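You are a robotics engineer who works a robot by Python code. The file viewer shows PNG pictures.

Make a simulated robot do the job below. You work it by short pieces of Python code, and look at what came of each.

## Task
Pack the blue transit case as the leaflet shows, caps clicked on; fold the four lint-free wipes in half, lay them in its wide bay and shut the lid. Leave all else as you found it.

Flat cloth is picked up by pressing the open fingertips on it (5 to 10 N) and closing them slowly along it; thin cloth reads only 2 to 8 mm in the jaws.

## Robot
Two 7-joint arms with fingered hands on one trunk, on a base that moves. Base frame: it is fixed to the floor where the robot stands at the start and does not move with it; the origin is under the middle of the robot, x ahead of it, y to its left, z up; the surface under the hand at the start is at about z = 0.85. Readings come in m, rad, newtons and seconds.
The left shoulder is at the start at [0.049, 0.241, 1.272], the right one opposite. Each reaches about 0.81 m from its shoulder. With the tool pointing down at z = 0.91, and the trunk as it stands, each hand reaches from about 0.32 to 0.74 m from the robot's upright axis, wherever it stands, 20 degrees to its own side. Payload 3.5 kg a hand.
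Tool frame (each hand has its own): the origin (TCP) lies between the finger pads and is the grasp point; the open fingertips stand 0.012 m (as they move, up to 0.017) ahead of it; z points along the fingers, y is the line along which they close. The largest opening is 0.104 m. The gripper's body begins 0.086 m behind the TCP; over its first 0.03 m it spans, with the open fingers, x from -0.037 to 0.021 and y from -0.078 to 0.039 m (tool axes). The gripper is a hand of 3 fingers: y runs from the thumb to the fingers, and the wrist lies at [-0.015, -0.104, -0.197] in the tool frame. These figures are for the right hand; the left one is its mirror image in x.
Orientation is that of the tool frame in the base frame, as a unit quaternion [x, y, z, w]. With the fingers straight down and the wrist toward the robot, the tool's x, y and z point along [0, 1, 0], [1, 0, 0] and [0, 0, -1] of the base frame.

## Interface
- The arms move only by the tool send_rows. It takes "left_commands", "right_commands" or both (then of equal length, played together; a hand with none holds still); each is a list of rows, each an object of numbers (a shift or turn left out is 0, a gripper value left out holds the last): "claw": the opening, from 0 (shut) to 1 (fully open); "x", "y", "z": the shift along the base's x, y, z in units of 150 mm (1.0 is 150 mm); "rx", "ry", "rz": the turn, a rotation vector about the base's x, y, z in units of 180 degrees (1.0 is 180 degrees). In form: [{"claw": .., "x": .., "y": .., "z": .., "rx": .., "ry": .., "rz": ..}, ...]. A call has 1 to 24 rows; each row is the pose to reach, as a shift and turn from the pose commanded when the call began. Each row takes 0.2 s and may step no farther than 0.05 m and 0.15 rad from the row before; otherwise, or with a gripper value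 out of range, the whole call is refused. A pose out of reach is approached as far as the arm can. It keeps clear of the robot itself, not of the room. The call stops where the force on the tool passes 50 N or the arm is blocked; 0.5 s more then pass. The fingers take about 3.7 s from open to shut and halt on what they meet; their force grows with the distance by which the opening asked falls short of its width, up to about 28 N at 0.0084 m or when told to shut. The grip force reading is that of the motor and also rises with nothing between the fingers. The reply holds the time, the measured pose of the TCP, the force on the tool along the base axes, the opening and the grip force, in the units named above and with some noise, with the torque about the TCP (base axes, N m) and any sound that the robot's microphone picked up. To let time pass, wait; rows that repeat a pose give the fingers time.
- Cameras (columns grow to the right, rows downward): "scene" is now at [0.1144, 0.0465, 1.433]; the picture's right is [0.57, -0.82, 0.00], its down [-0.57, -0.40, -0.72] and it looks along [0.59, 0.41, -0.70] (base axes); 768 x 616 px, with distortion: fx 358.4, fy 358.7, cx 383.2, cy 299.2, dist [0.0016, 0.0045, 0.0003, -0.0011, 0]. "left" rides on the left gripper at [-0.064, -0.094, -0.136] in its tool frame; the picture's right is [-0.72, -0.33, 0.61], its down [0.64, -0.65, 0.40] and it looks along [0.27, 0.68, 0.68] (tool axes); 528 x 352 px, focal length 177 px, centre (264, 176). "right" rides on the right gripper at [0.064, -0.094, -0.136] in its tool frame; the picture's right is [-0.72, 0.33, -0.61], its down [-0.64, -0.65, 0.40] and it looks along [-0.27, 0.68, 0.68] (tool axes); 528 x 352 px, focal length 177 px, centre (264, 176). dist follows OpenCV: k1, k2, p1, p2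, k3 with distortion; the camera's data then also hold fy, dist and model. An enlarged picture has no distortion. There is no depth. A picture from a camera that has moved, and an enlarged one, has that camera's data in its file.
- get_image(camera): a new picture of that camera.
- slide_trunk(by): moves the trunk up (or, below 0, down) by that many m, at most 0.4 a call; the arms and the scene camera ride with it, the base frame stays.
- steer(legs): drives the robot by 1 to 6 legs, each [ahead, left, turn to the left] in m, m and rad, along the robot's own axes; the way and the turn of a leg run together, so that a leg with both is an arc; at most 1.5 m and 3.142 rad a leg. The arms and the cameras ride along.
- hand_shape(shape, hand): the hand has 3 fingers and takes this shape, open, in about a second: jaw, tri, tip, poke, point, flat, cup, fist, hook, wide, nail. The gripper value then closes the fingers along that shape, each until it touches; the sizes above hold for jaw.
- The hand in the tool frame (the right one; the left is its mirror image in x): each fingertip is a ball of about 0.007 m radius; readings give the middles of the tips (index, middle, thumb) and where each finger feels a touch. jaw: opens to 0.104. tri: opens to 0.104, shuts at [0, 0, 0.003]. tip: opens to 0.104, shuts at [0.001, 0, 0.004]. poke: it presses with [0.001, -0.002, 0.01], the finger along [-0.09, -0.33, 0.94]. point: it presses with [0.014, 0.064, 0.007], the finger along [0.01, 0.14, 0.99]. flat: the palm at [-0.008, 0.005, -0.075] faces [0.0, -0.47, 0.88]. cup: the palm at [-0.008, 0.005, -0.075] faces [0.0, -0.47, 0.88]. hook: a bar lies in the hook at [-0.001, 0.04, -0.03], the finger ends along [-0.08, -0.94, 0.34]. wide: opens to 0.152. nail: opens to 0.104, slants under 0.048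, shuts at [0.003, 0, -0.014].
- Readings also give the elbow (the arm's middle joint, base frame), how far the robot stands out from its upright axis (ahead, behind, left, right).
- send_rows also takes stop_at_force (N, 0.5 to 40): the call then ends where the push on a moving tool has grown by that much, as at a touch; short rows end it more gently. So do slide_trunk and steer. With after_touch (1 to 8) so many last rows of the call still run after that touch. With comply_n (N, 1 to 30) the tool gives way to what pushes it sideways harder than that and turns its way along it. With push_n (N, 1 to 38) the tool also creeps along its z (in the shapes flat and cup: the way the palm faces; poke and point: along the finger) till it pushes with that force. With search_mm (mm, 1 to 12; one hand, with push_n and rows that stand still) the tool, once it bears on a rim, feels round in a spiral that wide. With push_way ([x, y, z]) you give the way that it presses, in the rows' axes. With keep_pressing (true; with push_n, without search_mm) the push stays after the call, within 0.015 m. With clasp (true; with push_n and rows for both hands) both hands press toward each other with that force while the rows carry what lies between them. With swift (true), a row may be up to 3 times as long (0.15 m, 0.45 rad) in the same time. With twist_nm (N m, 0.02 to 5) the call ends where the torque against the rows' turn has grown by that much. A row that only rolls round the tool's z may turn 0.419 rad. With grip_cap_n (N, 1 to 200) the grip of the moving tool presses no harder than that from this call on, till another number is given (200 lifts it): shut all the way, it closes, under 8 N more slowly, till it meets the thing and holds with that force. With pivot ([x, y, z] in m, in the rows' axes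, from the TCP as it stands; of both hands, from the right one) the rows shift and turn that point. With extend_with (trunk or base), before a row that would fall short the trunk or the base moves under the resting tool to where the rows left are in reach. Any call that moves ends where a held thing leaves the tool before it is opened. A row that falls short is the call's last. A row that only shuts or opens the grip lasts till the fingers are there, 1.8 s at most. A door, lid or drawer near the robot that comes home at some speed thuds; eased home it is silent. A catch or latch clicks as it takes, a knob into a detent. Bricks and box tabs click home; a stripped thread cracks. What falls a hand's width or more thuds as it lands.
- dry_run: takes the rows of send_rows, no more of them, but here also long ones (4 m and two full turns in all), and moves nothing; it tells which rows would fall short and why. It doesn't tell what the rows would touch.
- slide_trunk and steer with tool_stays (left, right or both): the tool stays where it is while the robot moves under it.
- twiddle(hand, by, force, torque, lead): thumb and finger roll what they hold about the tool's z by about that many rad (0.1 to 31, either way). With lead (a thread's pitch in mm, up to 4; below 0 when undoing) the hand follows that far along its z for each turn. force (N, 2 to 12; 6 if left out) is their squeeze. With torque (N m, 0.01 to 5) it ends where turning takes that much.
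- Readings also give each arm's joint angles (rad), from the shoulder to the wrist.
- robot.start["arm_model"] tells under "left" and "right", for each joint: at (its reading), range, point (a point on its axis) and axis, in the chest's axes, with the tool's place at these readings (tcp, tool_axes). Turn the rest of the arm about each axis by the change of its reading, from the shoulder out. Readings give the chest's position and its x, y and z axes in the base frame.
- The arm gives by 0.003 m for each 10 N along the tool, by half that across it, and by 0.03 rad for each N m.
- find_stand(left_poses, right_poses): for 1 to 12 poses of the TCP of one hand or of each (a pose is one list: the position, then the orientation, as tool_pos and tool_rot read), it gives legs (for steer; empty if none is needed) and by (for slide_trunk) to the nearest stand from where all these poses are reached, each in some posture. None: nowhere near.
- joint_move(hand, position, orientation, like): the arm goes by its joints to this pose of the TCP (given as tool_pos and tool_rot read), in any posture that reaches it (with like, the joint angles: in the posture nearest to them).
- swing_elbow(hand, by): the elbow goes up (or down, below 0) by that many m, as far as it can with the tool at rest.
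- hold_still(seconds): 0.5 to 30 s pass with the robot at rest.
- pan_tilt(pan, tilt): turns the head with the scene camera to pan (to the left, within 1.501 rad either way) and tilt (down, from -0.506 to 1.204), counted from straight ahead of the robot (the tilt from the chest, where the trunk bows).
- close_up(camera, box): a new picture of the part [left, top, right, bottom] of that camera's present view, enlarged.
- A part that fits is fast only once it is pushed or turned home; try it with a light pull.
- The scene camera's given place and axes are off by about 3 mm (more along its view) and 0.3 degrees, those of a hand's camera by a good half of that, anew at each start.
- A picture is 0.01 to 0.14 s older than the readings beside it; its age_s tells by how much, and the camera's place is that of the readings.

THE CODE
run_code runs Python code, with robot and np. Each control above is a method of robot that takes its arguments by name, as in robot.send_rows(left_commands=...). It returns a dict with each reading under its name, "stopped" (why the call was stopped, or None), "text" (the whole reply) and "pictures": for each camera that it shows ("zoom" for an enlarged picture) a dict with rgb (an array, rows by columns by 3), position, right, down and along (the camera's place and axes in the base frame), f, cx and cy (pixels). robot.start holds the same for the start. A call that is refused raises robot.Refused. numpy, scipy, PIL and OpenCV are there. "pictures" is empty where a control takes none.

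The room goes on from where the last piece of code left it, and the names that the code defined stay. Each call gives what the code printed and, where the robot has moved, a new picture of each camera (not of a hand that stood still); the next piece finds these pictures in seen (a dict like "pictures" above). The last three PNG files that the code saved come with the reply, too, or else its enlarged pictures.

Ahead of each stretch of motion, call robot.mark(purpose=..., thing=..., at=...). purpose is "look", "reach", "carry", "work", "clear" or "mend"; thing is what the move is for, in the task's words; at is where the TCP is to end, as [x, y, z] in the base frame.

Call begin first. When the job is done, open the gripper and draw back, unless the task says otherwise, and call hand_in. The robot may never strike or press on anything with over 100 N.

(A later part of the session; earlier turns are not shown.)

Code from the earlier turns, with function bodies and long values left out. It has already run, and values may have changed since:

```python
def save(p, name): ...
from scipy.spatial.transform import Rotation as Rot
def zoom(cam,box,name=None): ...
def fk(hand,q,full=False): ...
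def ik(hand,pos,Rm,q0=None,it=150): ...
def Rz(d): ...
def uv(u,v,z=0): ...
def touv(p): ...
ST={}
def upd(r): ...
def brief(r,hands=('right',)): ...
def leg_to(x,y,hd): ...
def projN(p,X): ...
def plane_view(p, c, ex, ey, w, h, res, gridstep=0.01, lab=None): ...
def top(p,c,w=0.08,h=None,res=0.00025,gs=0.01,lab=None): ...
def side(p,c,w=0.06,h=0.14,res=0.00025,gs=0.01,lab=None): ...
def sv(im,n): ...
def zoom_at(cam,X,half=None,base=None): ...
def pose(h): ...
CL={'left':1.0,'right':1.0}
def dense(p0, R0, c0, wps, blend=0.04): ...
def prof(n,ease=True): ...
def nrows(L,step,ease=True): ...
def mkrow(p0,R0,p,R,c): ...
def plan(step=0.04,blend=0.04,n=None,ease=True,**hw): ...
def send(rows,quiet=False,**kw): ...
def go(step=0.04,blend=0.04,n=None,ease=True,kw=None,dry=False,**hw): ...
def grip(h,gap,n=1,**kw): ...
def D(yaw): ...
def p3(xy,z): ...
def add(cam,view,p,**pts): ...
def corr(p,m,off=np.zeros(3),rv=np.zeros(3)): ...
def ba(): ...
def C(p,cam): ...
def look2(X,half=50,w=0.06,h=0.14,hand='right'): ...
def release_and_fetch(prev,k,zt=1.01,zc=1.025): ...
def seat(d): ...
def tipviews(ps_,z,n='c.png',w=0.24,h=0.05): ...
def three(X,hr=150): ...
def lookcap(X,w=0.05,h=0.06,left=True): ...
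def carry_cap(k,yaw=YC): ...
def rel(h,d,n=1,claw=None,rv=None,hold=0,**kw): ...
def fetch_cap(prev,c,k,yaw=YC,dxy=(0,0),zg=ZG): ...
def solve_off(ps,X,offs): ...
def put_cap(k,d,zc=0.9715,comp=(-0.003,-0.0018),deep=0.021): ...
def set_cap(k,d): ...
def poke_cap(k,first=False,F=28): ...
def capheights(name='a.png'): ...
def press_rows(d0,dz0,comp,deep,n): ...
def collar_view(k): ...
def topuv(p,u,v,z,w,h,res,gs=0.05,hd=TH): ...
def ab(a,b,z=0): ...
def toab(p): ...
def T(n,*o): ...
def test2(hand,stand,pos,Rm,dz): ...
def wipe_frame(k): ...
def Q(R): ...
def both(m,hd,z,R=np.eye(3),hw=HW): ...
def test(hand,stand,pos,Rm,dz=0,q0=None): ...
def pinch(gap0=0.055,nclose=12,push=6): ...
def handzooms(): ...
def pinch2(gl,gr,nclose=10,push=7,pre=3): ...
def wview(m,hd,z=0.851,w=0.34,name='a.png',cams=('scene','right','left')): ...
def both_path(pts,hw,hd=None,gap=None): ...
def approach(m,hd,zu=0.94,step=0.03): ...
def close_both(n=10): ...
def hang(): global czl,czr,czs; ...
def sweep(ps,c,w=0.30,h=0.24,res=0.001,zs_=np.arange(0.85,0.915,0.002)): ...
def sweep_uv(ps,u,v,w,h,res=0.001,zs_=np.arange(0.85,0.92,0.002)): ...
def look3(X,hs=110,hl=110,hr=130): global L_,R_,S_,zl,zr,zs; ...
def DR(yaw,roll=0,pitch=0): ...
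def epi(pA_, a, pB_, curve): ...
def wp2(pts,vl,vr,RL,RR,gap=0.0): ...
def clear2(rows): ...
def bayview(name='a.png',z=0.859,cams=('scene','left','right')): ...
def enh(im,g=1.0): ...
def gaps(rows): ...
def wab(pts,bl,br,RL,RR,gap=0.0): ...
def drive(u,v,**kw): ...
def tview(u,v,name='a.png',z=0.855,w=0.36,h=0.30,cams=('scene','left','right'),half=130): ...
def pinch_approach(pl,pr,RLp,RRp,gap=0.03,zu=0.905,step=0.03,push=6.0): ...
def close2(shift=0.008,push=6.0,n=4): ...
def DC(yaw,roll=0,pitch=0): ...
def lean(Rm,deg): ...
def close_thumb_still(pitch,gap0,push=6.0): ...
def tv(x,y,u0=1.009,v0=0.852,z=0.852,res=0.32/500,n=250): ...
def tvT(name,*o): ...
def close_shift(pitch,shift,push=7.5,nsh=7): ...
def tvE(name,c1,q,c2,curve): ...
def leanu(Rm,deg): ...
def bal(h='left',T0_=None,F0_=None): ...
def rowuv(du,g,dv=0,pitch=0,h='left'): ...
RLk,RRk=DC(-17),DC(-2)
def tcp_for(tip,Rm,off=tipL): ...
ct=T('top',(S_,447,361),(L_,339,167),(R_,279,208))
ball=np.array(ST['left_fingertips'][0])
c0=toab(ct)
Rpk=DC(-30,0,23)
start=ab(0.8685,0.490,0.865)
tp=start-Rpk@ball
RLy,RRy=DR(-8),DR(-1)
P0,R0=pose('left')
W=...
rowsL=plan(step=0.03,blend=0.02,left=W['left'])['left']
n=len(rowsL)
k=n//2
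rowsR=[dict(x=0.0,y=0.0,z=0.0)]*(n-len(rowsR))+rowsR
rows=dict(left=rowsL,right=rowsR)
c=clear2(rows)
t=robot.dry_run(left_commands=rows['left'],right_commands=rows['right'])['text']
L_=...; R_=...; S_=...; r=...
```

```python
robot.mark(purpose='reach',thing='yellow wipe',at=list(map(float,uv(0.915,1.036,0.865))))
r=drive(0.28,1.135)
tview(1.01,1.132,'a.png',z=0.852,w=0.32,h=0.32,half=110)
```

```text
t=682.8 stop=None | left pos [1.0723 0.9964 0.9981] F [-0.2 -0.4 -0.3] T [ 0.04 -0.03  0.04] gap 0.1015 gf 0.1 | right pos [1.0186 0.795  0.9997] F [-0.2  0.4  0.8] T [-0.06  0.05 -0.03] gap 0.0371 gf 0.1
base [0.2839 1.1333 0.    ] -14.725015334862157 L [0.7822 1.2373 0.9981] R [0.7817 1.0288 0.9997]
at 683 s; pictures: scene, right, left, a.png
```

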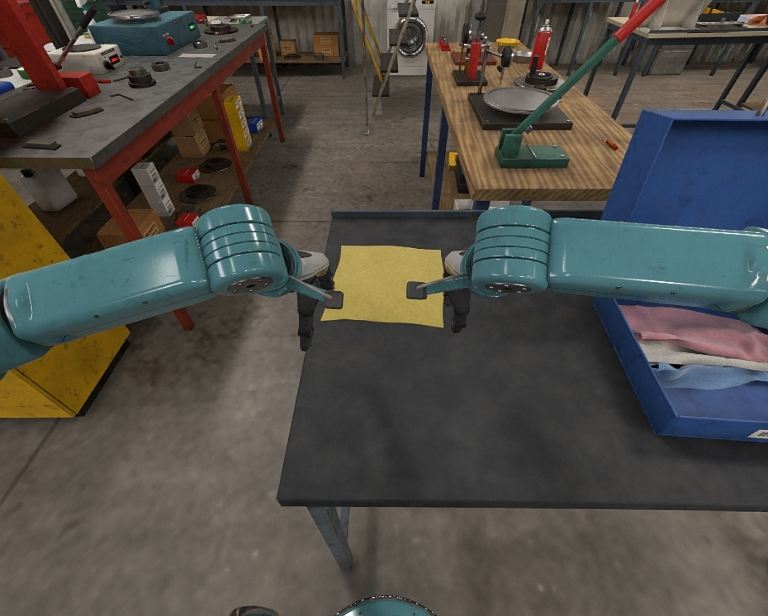

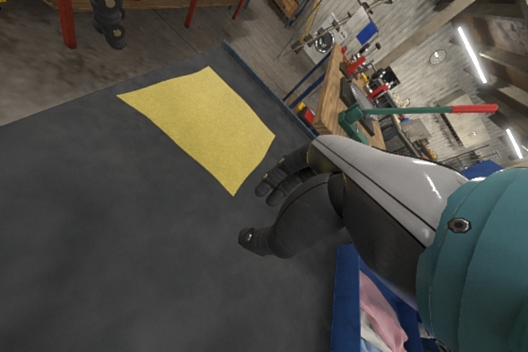

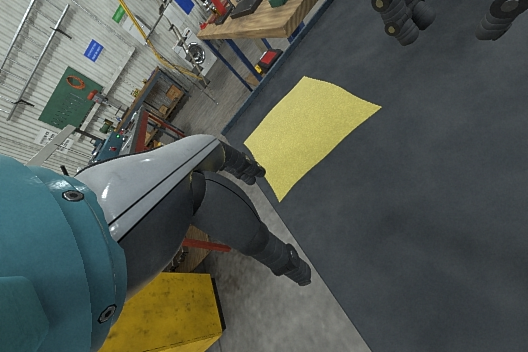

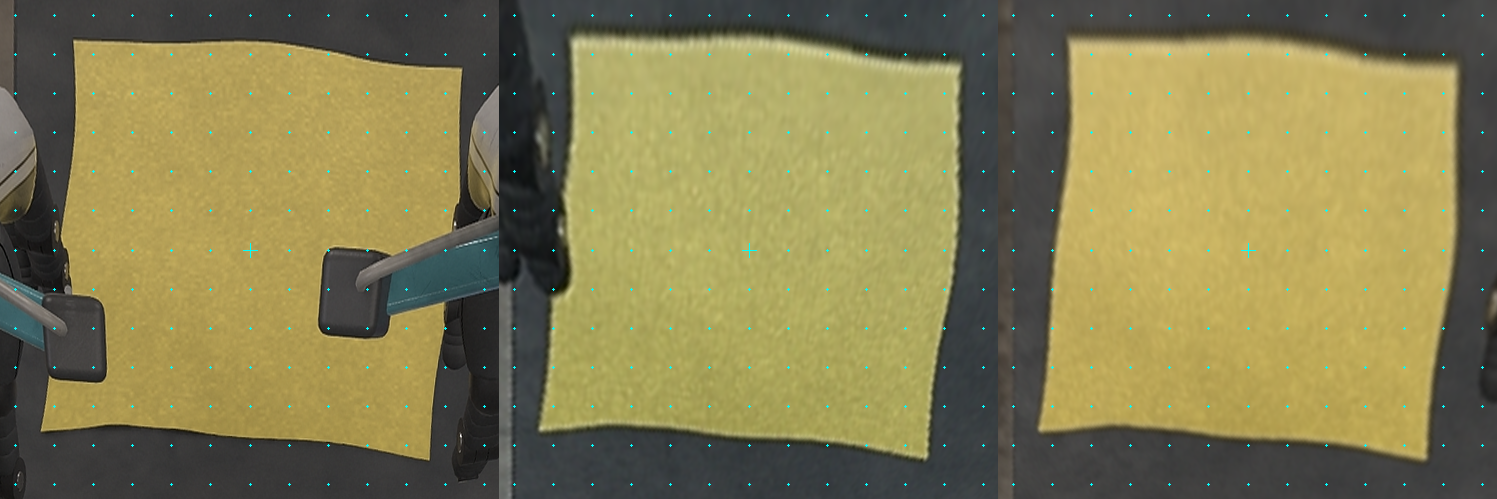

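```python
G3=0.040
pl_,pr_=uv(0.937,1.2386,0.8655),uv(0.923,1.038,0.8655)
RLp,RRp=DR(-7,0,0.1),DR(-2,0,0.3)
W=dict(left=[(uv(0.90,1.238,0.935),RLp,0.05),(p3(pl_,0.89),RLp,G3),(pl_,RLp,G3)],right=[(uv(0.89,1.036,0.935),RRp,G3),(p3(pr_,0.89),RRp,G3),(pr_,RRp,G3)])
rows=plan(step=0.022,blend=0.02,**W); c=clear2(rows); print(len(rows['left']),c)
t=robot.dry_run(left_commands=rows['left'],right_commands=rows['right'])['text']; print(t)
if t.startswith('every') and min(c)>0.07:
    robot.mark(purpose='reach',thing='yellow wipe, near corners',at=list(map(float,pr_)))
    send(rows)
    TT={h:np.array(ST[h+'_wrist_torque']) for h in('left','right')}; FF={h:np.array(ST[h+'_ft_force']) for h in('left','right')}
    rr=[dict(claw=G3/0.104)]*5
    send({'left':rr,'right':rr},push_n=8.0)
    for h in TT: bal(h,TT[h],FF[h])
    tview(0.96,1.136,'a.png',z=0.852,w=0.32,h=0.22,half=110)
```

```text
12 [0.092, 0.09, 0.089, 0.087, 0.086, 0.084, 0.083, 0.082, 0.082, 0.081, 0.081, 0.081]
every row is in reach
left fingertips at the last pose, as now bent (base frame): [[1.273, 0.932, 0.863], [1.281, 0.947, 0.862], [1.167, 0.981, 0.863]]
right fingertips at the last pose, as now bent (base frame): [[1.184, 0.767, 0.862], [1.179, 0.75, 0.862], [1.132, 0.775, 0.863]]
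t=685.7 stop=None | left pos [1.2223 0.9592 0.8656] F [-0.1 -0.4  0.7] T [0.09 0.03 0.06] gap 0.0396 gf 0.0 | right pos [1.1579 0.7686 0.8658] F [-0.2  0.5  0.6] T [-0.08  0.02 -0.03] gap 0.0396 gf 0.0
t=687.2 stop=None | left pos [1.2226 0.9588 0.8622] F [0.1 0.4 8.2] T [0.09 0.1  0.01] gap 0.0410 gf 0.1 | right pos [1.1576 0.7689 0.8624] F [-0.8 -0.5  8.2] T [-0.07  0.12 -0.05] gap 0.0403 gf 0.1 | left_touch: [None, None, [-0.0031, -0.0317, 0.0116]]
left pos [0.9371 1.2393 0.8622] F 7.5 Tx 0.065 thumb share 0.60 pitch 0.41 [[-0.0062, 0.0266, 0.0039], [0.0111, 0.0268, 0.004], [0.0, -0.0293, 0.0031]]
right pos [0.9228 1.0391 0.8624] F 7.6 Tx 0.099 thumb share 0.68 pitch 0.34 [[0.0061, 0.0267, 0.0036], [-0.0113, 0.0267, 0.0047], [0.0, -0.0283, 0.0029]]
at 687 s; pictures: scene, right, left, a.png
```

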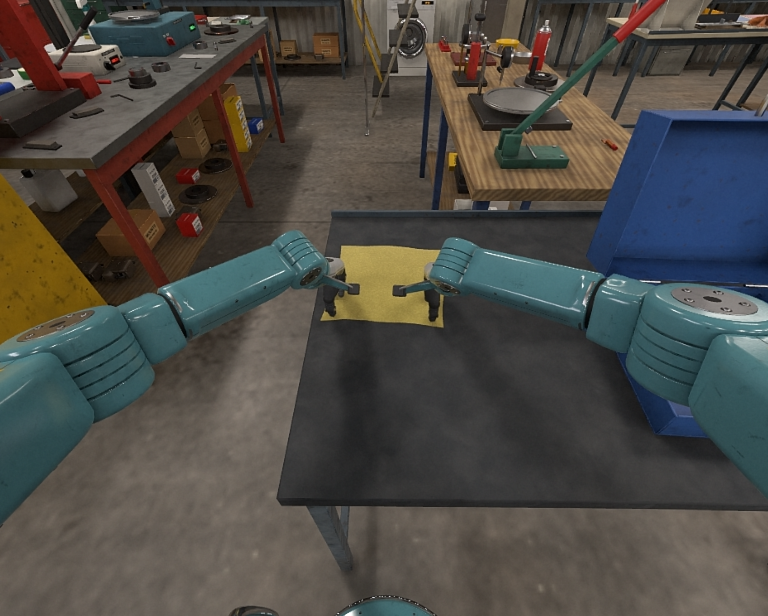

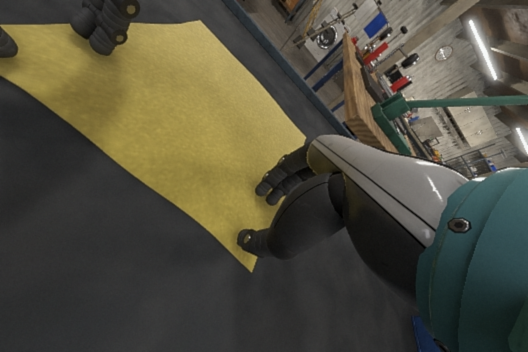

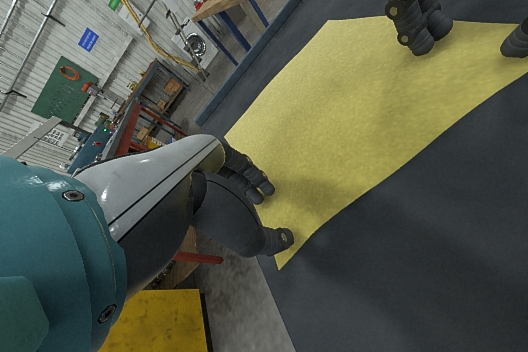

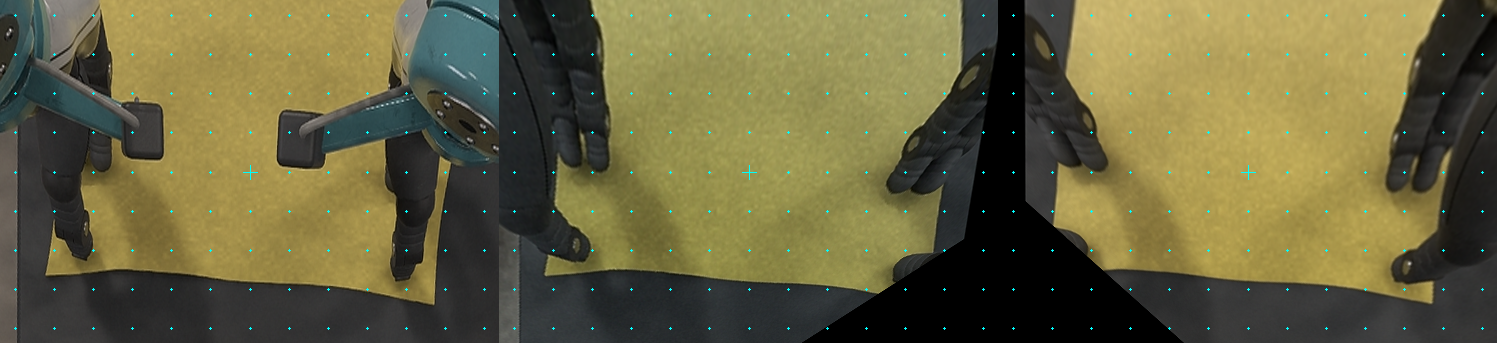

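```python
robot.mark(purpose='work',thing='yellow wipe (pinch its near corners)',at=list(map(float,uv(0.923,1.038,0.8625))))
pt={'left':0.25,'right':0.15}
rows={h:[rowuv(0,g,pitch=pt[h],h=h) for g in (0.035,0.030,0.025,0.025)] for h in pt}
r=send(rows,push_n=8.0)
for h in TT: bal(h,TT[h],FF[h])
zr=zoom_at('right',pose('right')[0],half=55); save(zr,'b.png')
zl=zoom_at('left',pose('left')[0],half=55); save(zl,'c.png')
tview(0.96,1.136,'a.png',z=0.852,w=0.32,h=0.22,half=110)
```

```text
t=688.4 stop=stopped in row 3 (left hand): the held thing left the tool; the commanded pose is now the measured one | left pos [1.224  0.9587 0.8603] F [ 0.6 -0.4  0.4] T [ 0.01 -0.02  0.  ] gap 0.0176 gf 23.6 | right pos [1.1586 0.7695 0.862 ] F [-1.7  0.2  6.4] T [-0.01 -0.05  0.01] gap 0.0220 gf 0.1
left pos [0.9385 1.2396 0.8603] F -0.3 Tx -0.076 thumb share 7.39 pitch 0.48 [[-0.0052, 0.0078, 0.0006], [0.011, 0.0145, 0.0021], [-0.0006, -0.0024, -0.0022]]
right pos [0.9236 1.0399 0.862 ] F 5.8 Tx -0.047 thumb share 0.24 pitch 0.34 [[0.0059, 0.018, 0.0048], [-0.0111, 0.0178, 0.0033], [0.0005, -0.0175, 0.0021]]
at 689 s; pictures: scene, right, left, b.png, c.png, a.png
```

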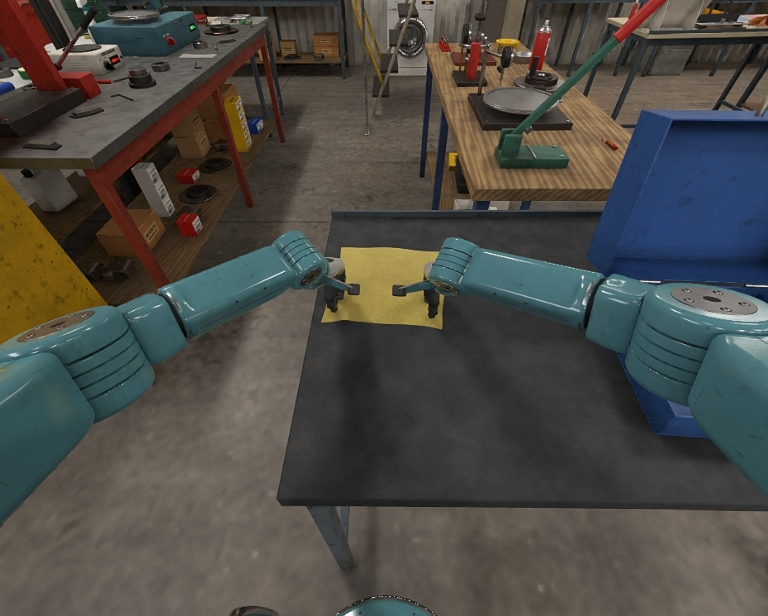

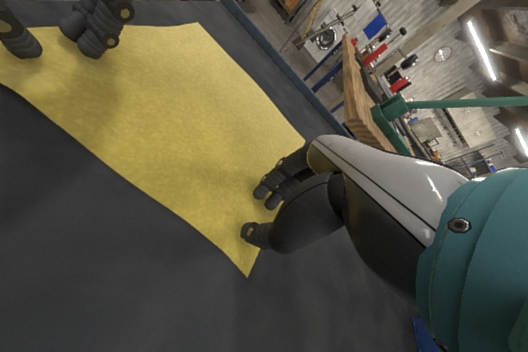

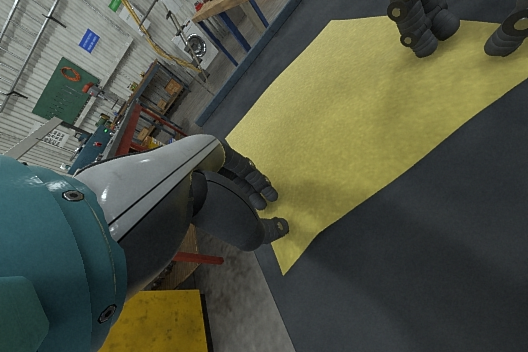

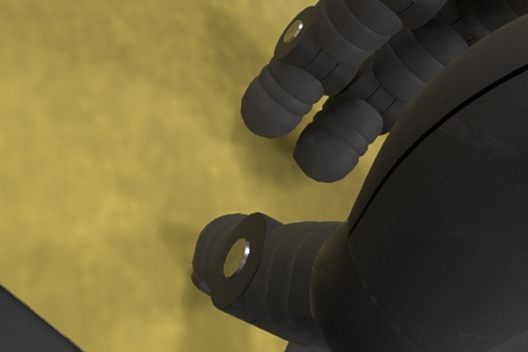

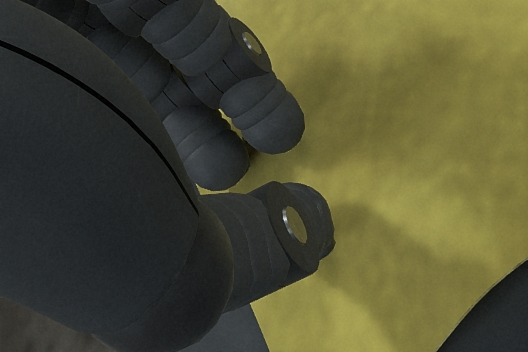

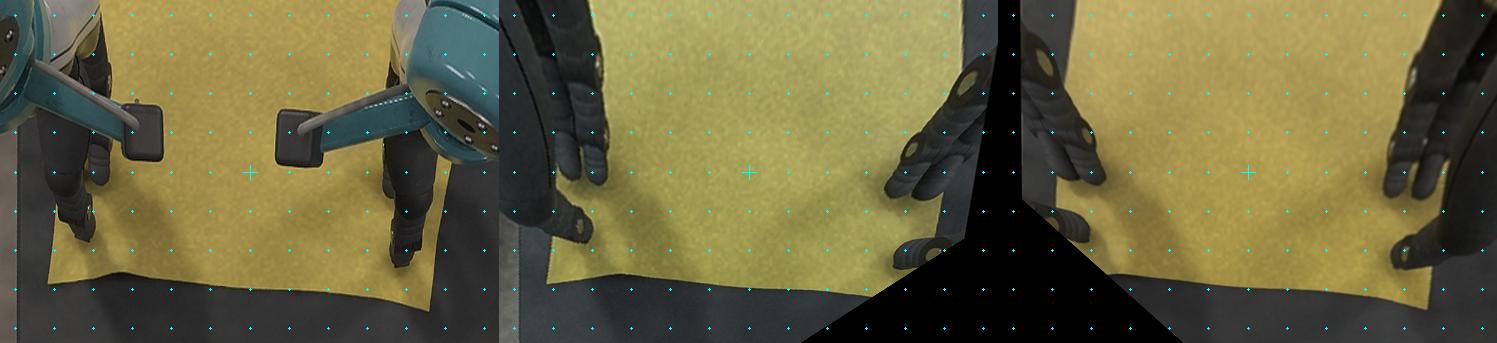

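```python
G3=0.060
pl_,pr_=uv(0.919,1.2385,0.8655),uv(0.905,1.042,0.8655)
RLp,RRp=DR(-7,0,0.35),DR(-2,0,0.4)
robot.mark(purpose='mend',thing='yellow wipe (grip again)',at=list(map(float,pr_)))
rows={}
for h,tg,Rt in (('left',pl_,RLp),('right',pr_,RRp)):
    P0,R0=pose(h); rv=Rot.from_matrix(Rt@R0.T).as_rotvec()/np.pi; rr=[]
    zs_=[0.868,0.875,0.878,0.878,0.878,0.878,0.878,0.877,0.874,0.869,0.8655]; fr=[0,0.05,0.2,0.4,0.6,0.75,0.9,1,1,1,1]
    gs=[0.024,0.029,0.034,0.040,0.045,0.050,0.055,G3,G3,G3,G3]
    for z,f,g in zip(zs_,fr,gs):
        p=P0+(tg-P0)*f; p[2]=z; d=(p-P0)/0.15
        rr.append(dict(claw=g/0.104,x=float(d[0]),y=float(d[1]),z=float(d[2]),rx=float(rv[0]*f),ry=float(rv[1]*f),rz=float(rv[2]*f)))
    rows[h]=rr
send(rows)
TT={h:np.array(ST[h+'_wrist_torque']) for h in('left','right')}; FF={h:np.array(ST[h+'_ft_force']) for h in('left','right')}
rr=[dict(claw=G3/0.104)]*5
send({'left':rr,'right':rr},push_n=8.0)
for h in TT: bal(h,TT[h],FF[h])
zr=zoom_at('right',pose('right')[0],half=70); save(zr,'b.png')
zl=zoom_at('left',pose('left')[0],half=70); save(zl,'c.png')
tview(0.96,1.136,'a.png',z=0.852,w=0.32,h=0.22,half=110)
```

```text
t=691.6 stop=None | left pos [1.2041 0.9626 0.8646] F [ 0.  -0.1  0.6] T [0.06 0.04 0.04] gap 0.0594 gf 0.0 | right pos [1.1405 0.7753 0.863 ] F [-0.5  0.8  0.7] T [-0.13 -0.02 -0.04] gap 0.0587 gf 0.1
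t=693.0 stop=None | left pos [1.2053 0.9619 0.8621] F [0.3 1.3 8. ] T [0.11 0.11 0.04] gap 0.0605 gf 0.0 | right pos [1.1415 0.7752 0.8622] F [-1.6 -0.4  6.6] T [-0.13 -0.14  0.02] gap 0.0594 gf 0.1 | left_touch: [None, None, [-0.0033, -0.0427, 0.0121]] | right_touch: [None, None, [0.0031, -0.0419, 0.0108]]
left pos [0.9196 1.2379 0.8621] F 7.4 Tx 0.084 thumb share 0.61 pitch 0.57 [[-0.0062, 0.0367, 0.0039], [0.0112, 0.0369, 0.004], [-0.0003, -0.0379, 0.003]]
right pos [0.9056 1.0411 0.8622] F 5.9 Tx -0.115 thumb share 0.22 pitch 0.60 [[0.0059, 0.0372, 0.0044], [-0.0099, 0.0359, 0.0039], [0.0003, -0.0382, 0.0025]]
at 693 s; pictures: scene, right, left, b.png, c.png, a.png
```

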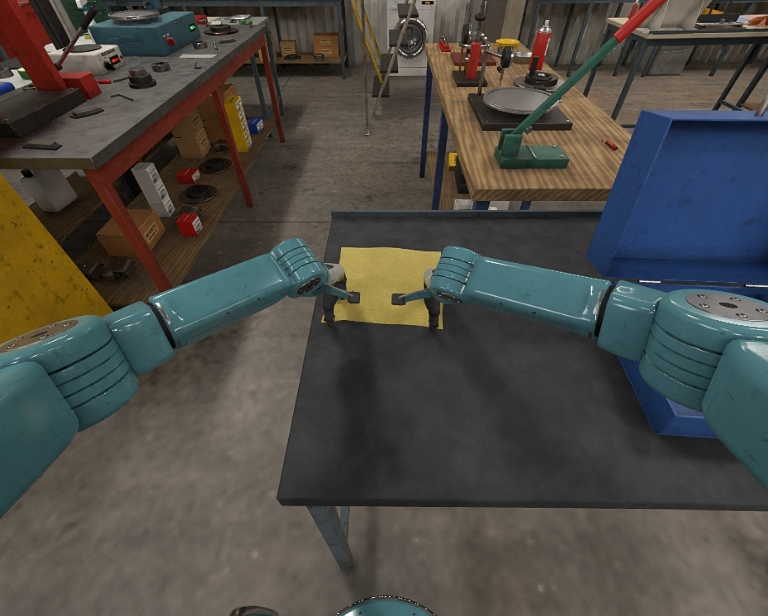

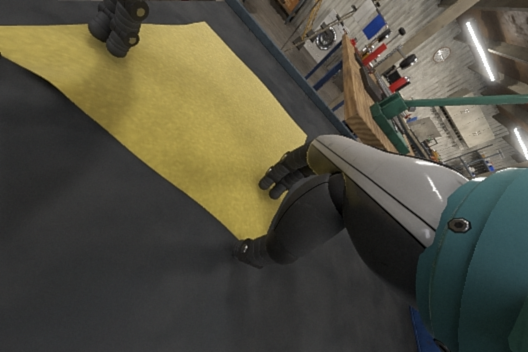

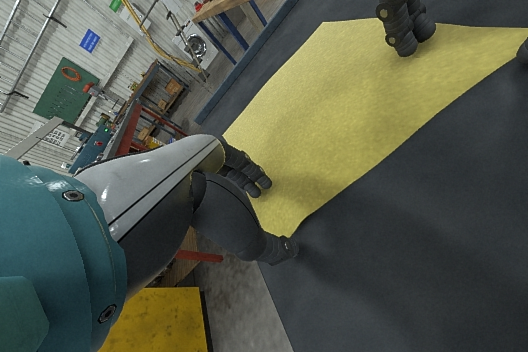

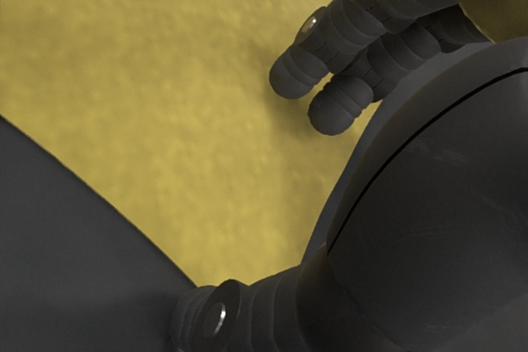

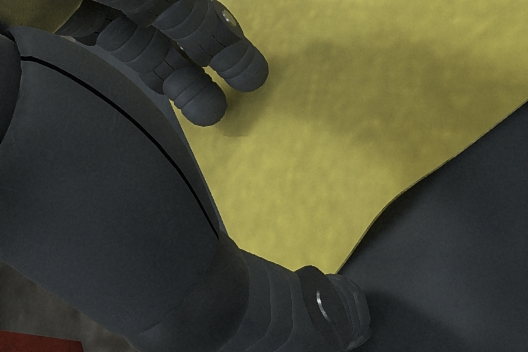

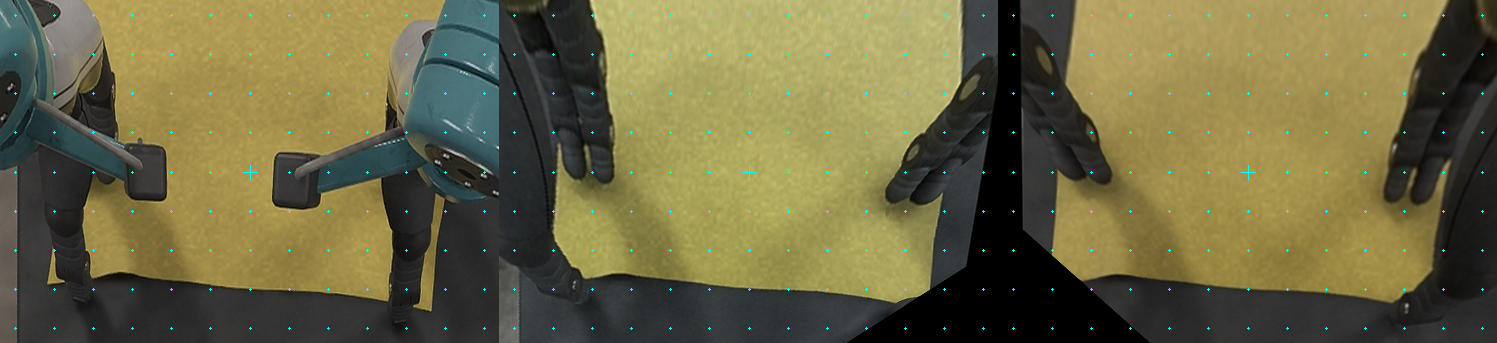

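```python
robot.mark(purpose='work',thing='yellow wipe (pinch its near corners)',at=list(map(float,uv(0.905,1.042,0.8625))))
pt={'left':0.2,'right':0.55}
rows={h:[rowuv(0,g,pitch=pt[h],h=h) for g in (0.060,0.060,0.055,0.050,0.045,0.040,0.035,0.035)] for h in pt}
r=send(rows,push_n=8.0)
for h in TT: bal(h,TT[h],FF[h])
zr=zoom_at('right',pose('right')[0],half=70); save(zr,'b.png')
zl=zoom_at('left',pose('left')[0],half=70); save(zl,'c.png')
tview(0.96,1.136,'a.png',z=0.852,w=0.32,h=0.22,half=110)
```

```text
t=697.0 stop=stopped in row 8 (left hand): the held thing left the tool; the commanded pose is now the measured one | left pos [1.2067 0.9594 0.8628] F [0.8 0.  4. ] T [0.02 0.04 0.03] gap 0.0317 gf 0.0 | right pos [1.142  0.7761 0.8621] F [1.2 0.8 1.7] T [-0.12  0.09 -0.05] gap 0.0241 gf 4.5 | left_touch: [None, None, [-0.004, -0.0267, 0.0124]]
left pos [0.9216 1.2358 0.8628] F 3.4 Tx -0.015 thumb share 0.36 pitch 1.02 [[-0.0064, 0.0245, 0.0038], [0.0118, 0.0249, 0.0035], [-0.0005, -0.0232, 0.0032]]
right pos [0.9059 1.0421 0.8621] F 1.0 Tx 0.108 thumb share 2.95 pitch 0.85 [[0.0059, 0.0174, 0.0039], [-0.0114, 0.0192, 0.0026], [0.0006, -0.0159, 0.0025]]
at 697 s; pictures: scene, right, left, b.png, c.png, a.png
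```

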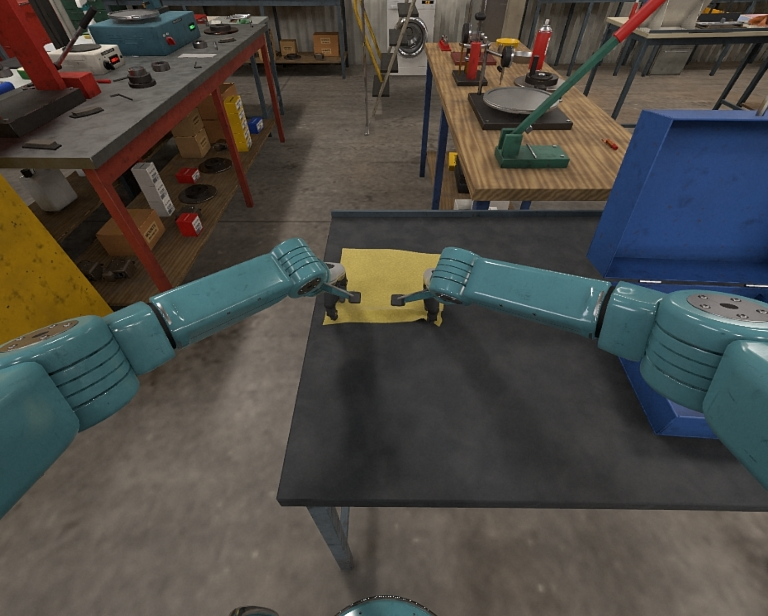

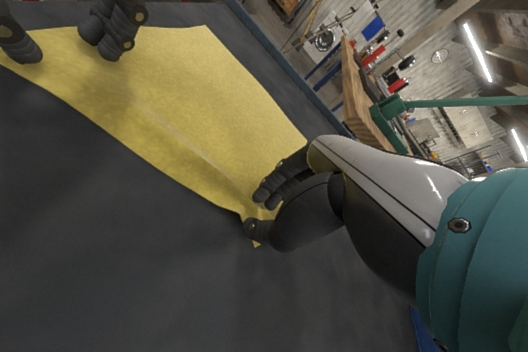

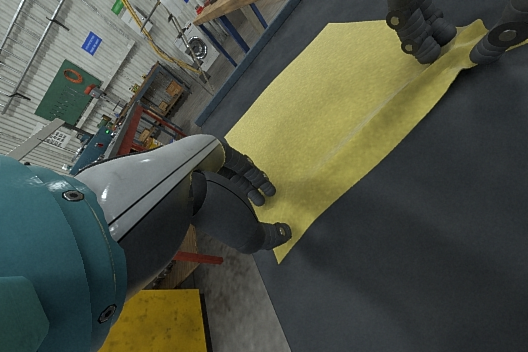

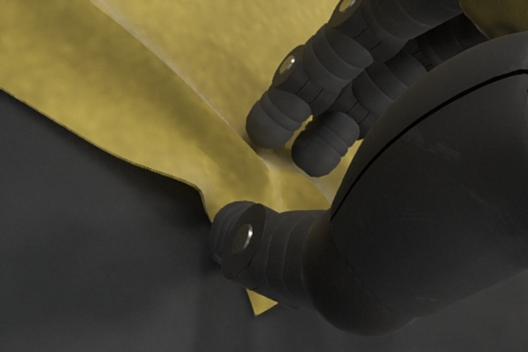

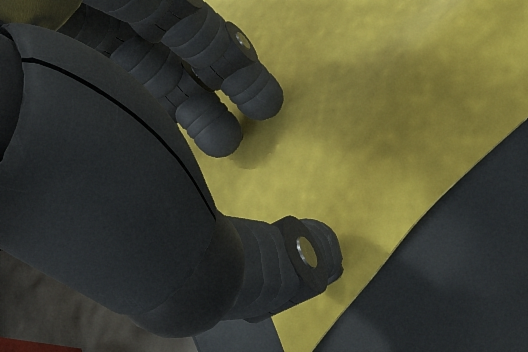

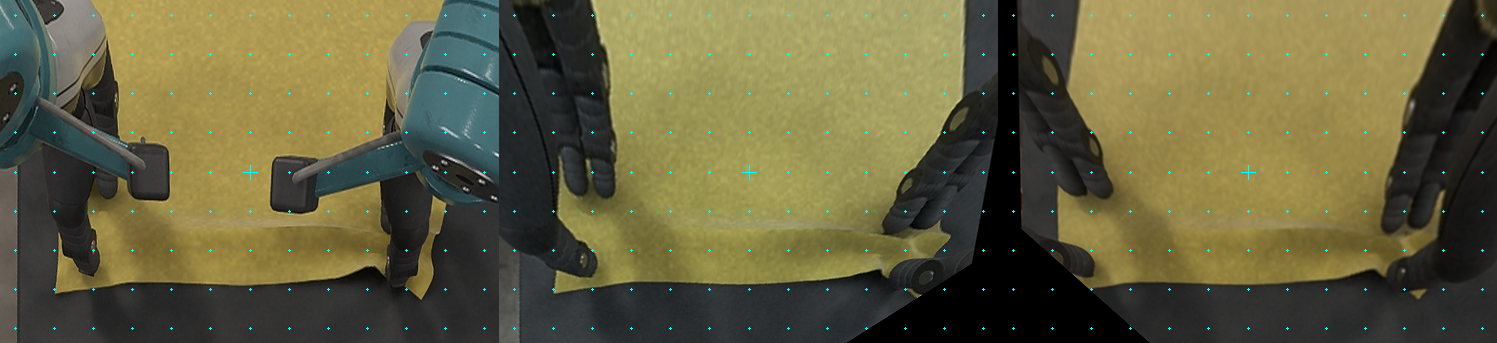

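```python
r=send({'right':[dict(claw=0.024/0.104)]*2+[dict(claw=0.0)]*3},push_n=5.0)
print(ST['right_fingertips'],r.get('right_touch'))
zr=zoom_at('right',pose('right')[0],half=70); save(zr,'b.png')
zl=zoom_at('left',pose('right')[0],half=60); save(zl,'c.png')
tview(0.96,1.136,'a.png',z=0.852,w=0.32,h=0.22,half=110)
```

```text
t=699.5 stop=None | right pos [1.1427 0.7775 0.8639] F [1.3 0.7 4.5] T [-0.02 -0.05 -0.01] gap 0.0000 gf 27.8
[[0.0063, 0.0017, 0.0041], [-0.0088, 0.0033, 0.0044], [0.0, -0.0085, 0.0043]] None
at 700 s; pictures: scene, right, b.png, c.png, a.png
```

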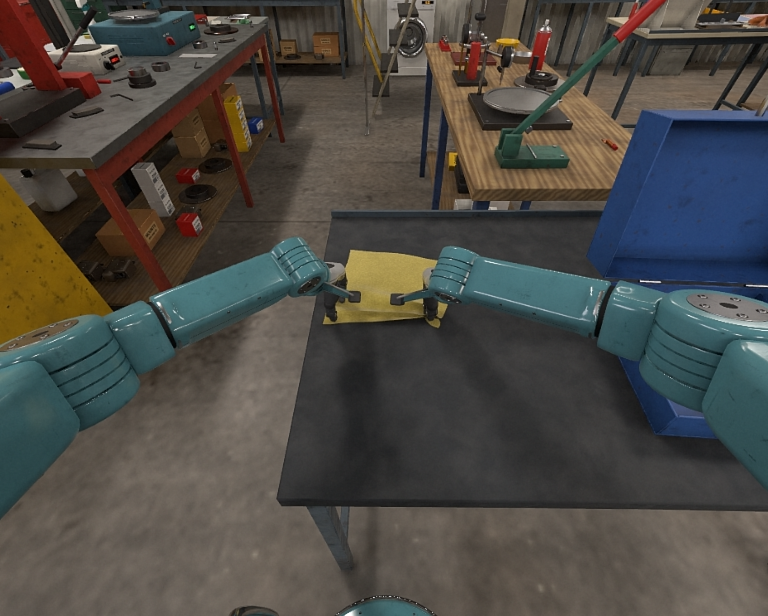

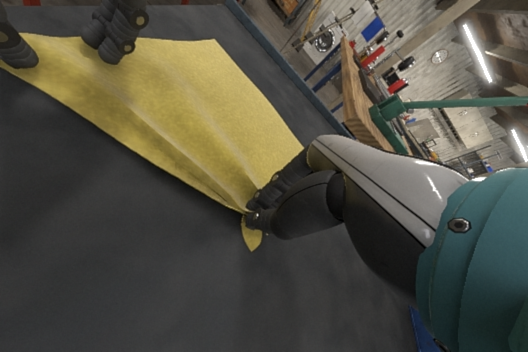

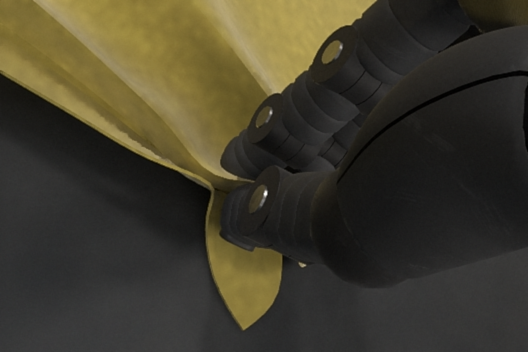

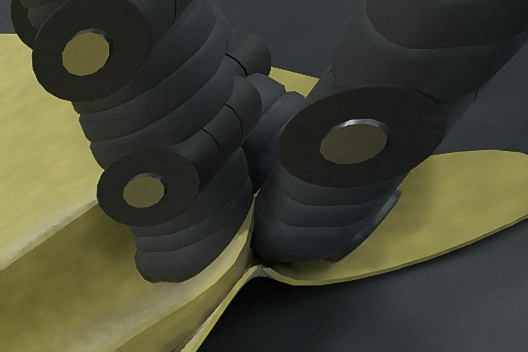

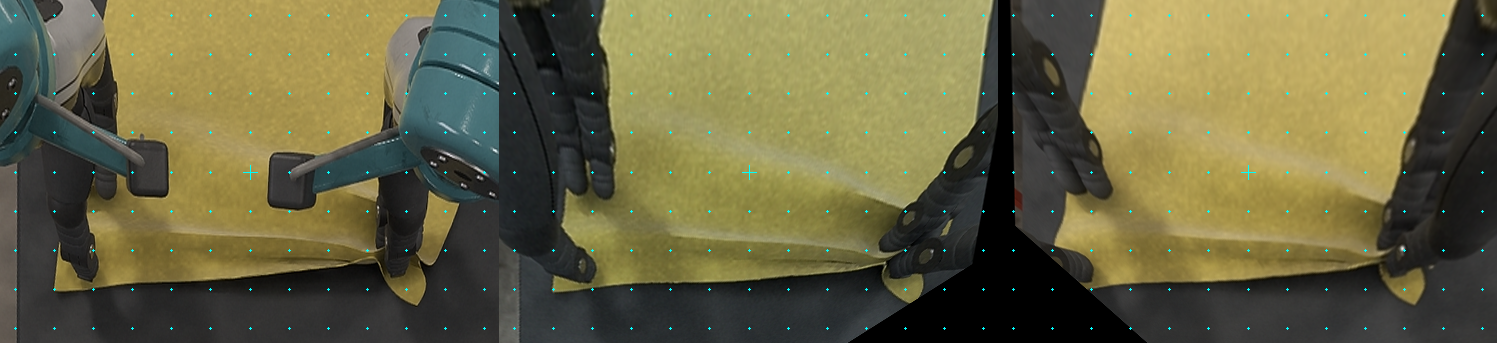

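```python
r=send({'left':[rowuv(0,g,pitch=0.0) for g in (0.032,0.032,0.032,0.027,0.022,0.017,0.017)]},push_n=8.0)
bal('left',TT['left'],FF['left'])
zl=zoom_at('left',pose('left')[0],half=60); save(zl,'b.png')
zr=zoom('right',[0,0,160,107]); save(zr,'c.png')
tview(0.96,1.136,'a.png',z=0.852,w=0.32,h=0.22,half=110)
```

```text
t=700.5 stop=stopped in row 2 (left hand): the held thing left the tool; the commanded pose is now the measured one | left pos [1.2056 0.9593 0.8627] F [ 0.5 -0.6  1.3] T [ 0.07 -0.05  0.06] gap 0.0302 gf 0.0
left pos [0.9206 1.2354 0.8627] F 0.7 Tx -0.080 thumb share -1.86 pitch 0.54 [[-0.0061, 0.0218, 0.0039], [0.0105, 0.0231, 0.0043], [0.0005, -0.0247, 0.0033]]
at 701 s; pictures: scene, left, b.png, c.png, a.png
```

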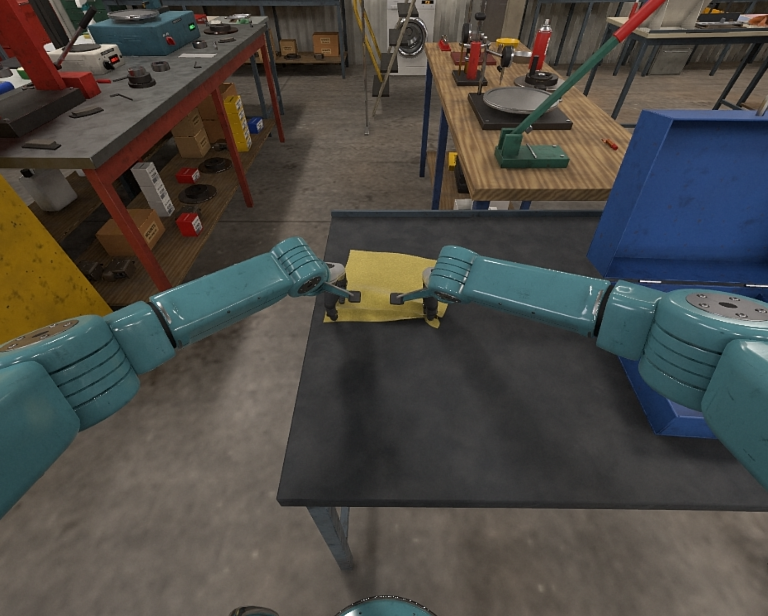

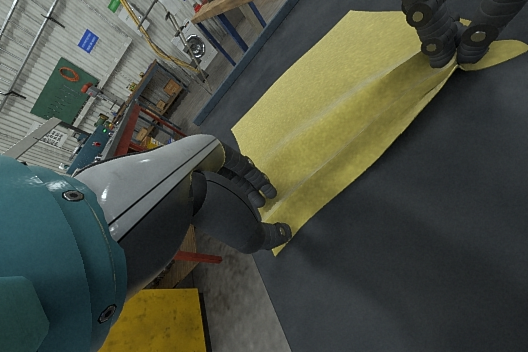

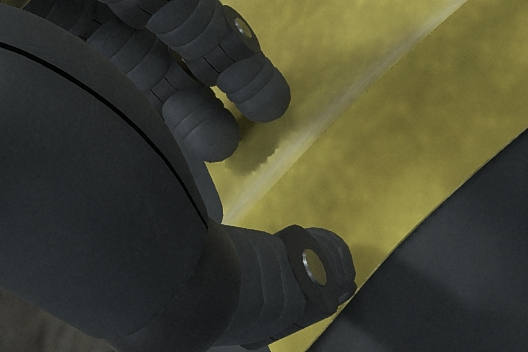

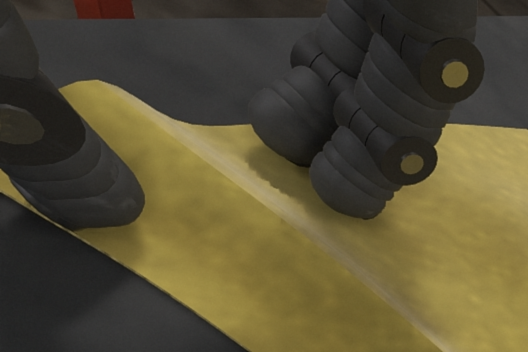

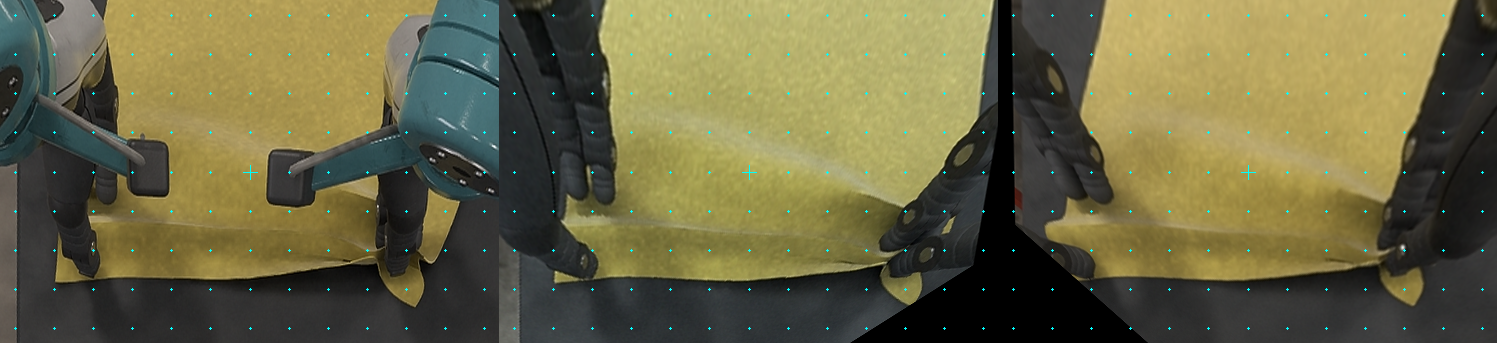

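```python
r=send({'left':[dict(claw=0.030/0.104)]*2+[dict(claw=0.0)]*3},push_n=6.0)
print(ST['left_fingertips'],r.get('left_touch'))
zl=zoom_at('left',pose('left')[0],half=60); save(zl,'b.png')
zr=zoom('right',[0,0,160,107]); save(zr,'c.png')
tview(0.96,1.136,'a.png',z=0.852,w=0.32,h=0.22,half=110)
```

```text
t=703.4 stop=None | left pos [1.2049 0.9596 0.8605] F [-1.8  1.   5.8] T [0.01 0.01 0.02] gap 0.0000 gf 27.7
[[-0.0058, -0.0032, 0.0018], [0.0105, -0.004, 0.0021], [0.0013, -0.0069, 0.0008]] None
at 703 s; pictures: scene, left, b.png, c.png, a.png
```

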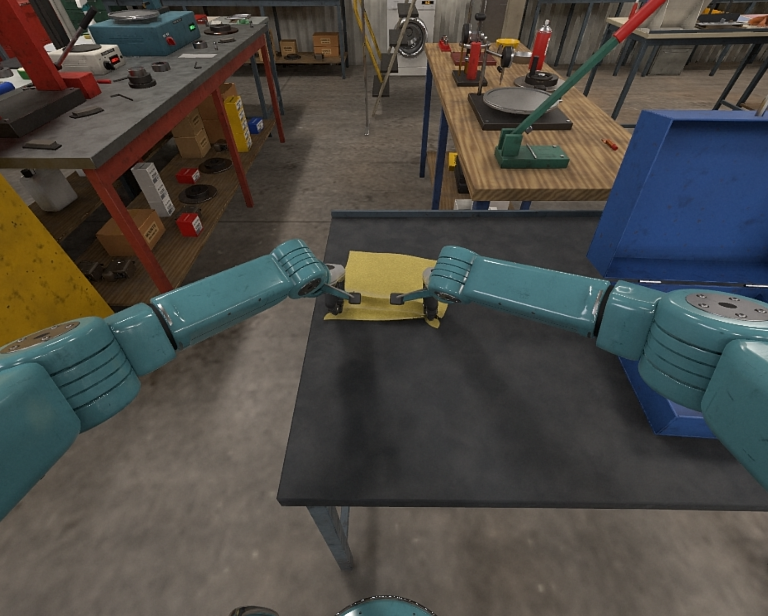

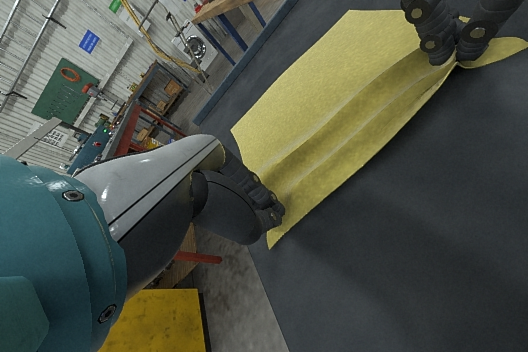

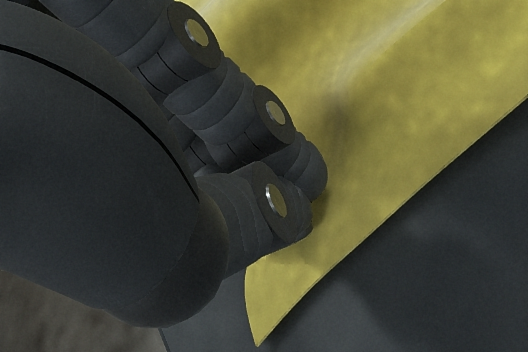

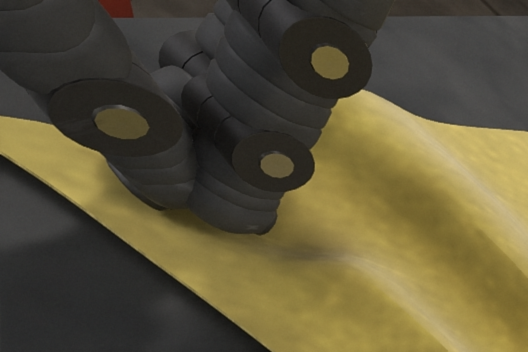

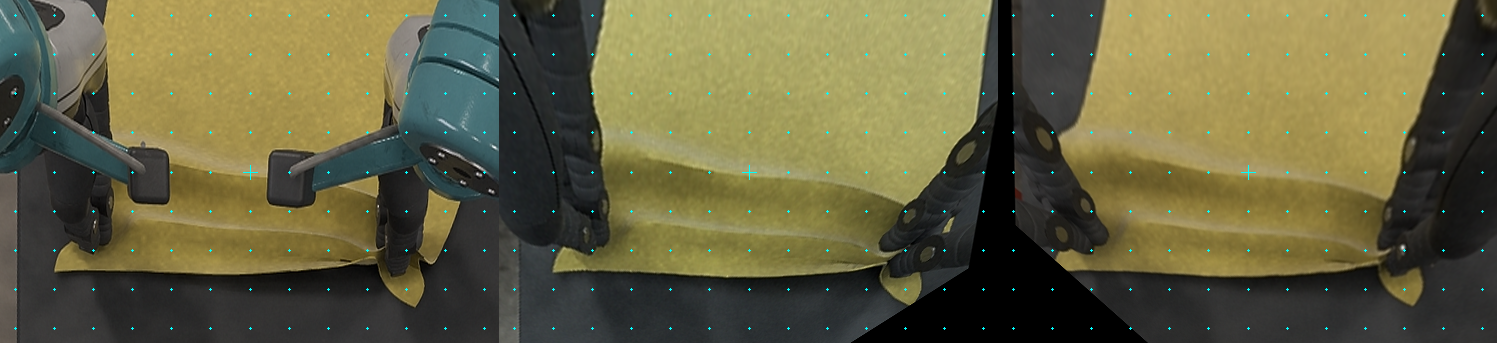

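```python
robot.mark(purpose='carry',thing='yellow wipe',at=list(map(float,uv(0.905,1.044,0.895))))
r=go(left=[(uv(0.918,1.235,0.892),DR(-7),0)],right=[(uv(0.905,1.044,0.895),DR(-2),0)],step=0.012)
print(ST['left_fingertips'],ST['right_fingertips'])
zl=zoom_at('left',pose('left')[0]-[0,0,0.015],half=70); save(zl,'b.png')
zr=zoom('right',[0,10,200,143]); save(zr,'c.png')
tview(0.96,1.136,'a.png',z=0.852,w=0.32,h=0.22,half=110)
```

```text
t=704.3 stop=stopped in row 3 (left hand): the held thing left the tool; the commanded pose is now the measured one | left pos [1.2044 0.959  0.8828] F [ 0.3 -0.6 -0.5] T [0.08 0.01 0.04] gap 0.0000 gf 27.8 | right pos [1.1421 0.7774 0.8886] F [-0.3  0.4 -0.3] T [-0.06 -0.08 -0.02] gap 0.0000 gf 28.0
[[-0.0058, -0.0014, 0.0036], [0.0105, -0.004, 0.0021], [0.0013, -0.006, 0.0011]] [[0.0063, 0.0017, 0.0041], [-0.0088, 0.0033, 0.0044], [0.0, -0.0085, 0.0043]]
at 705 s; pictures: scene, right, left, b.png, c.png, a.png
```

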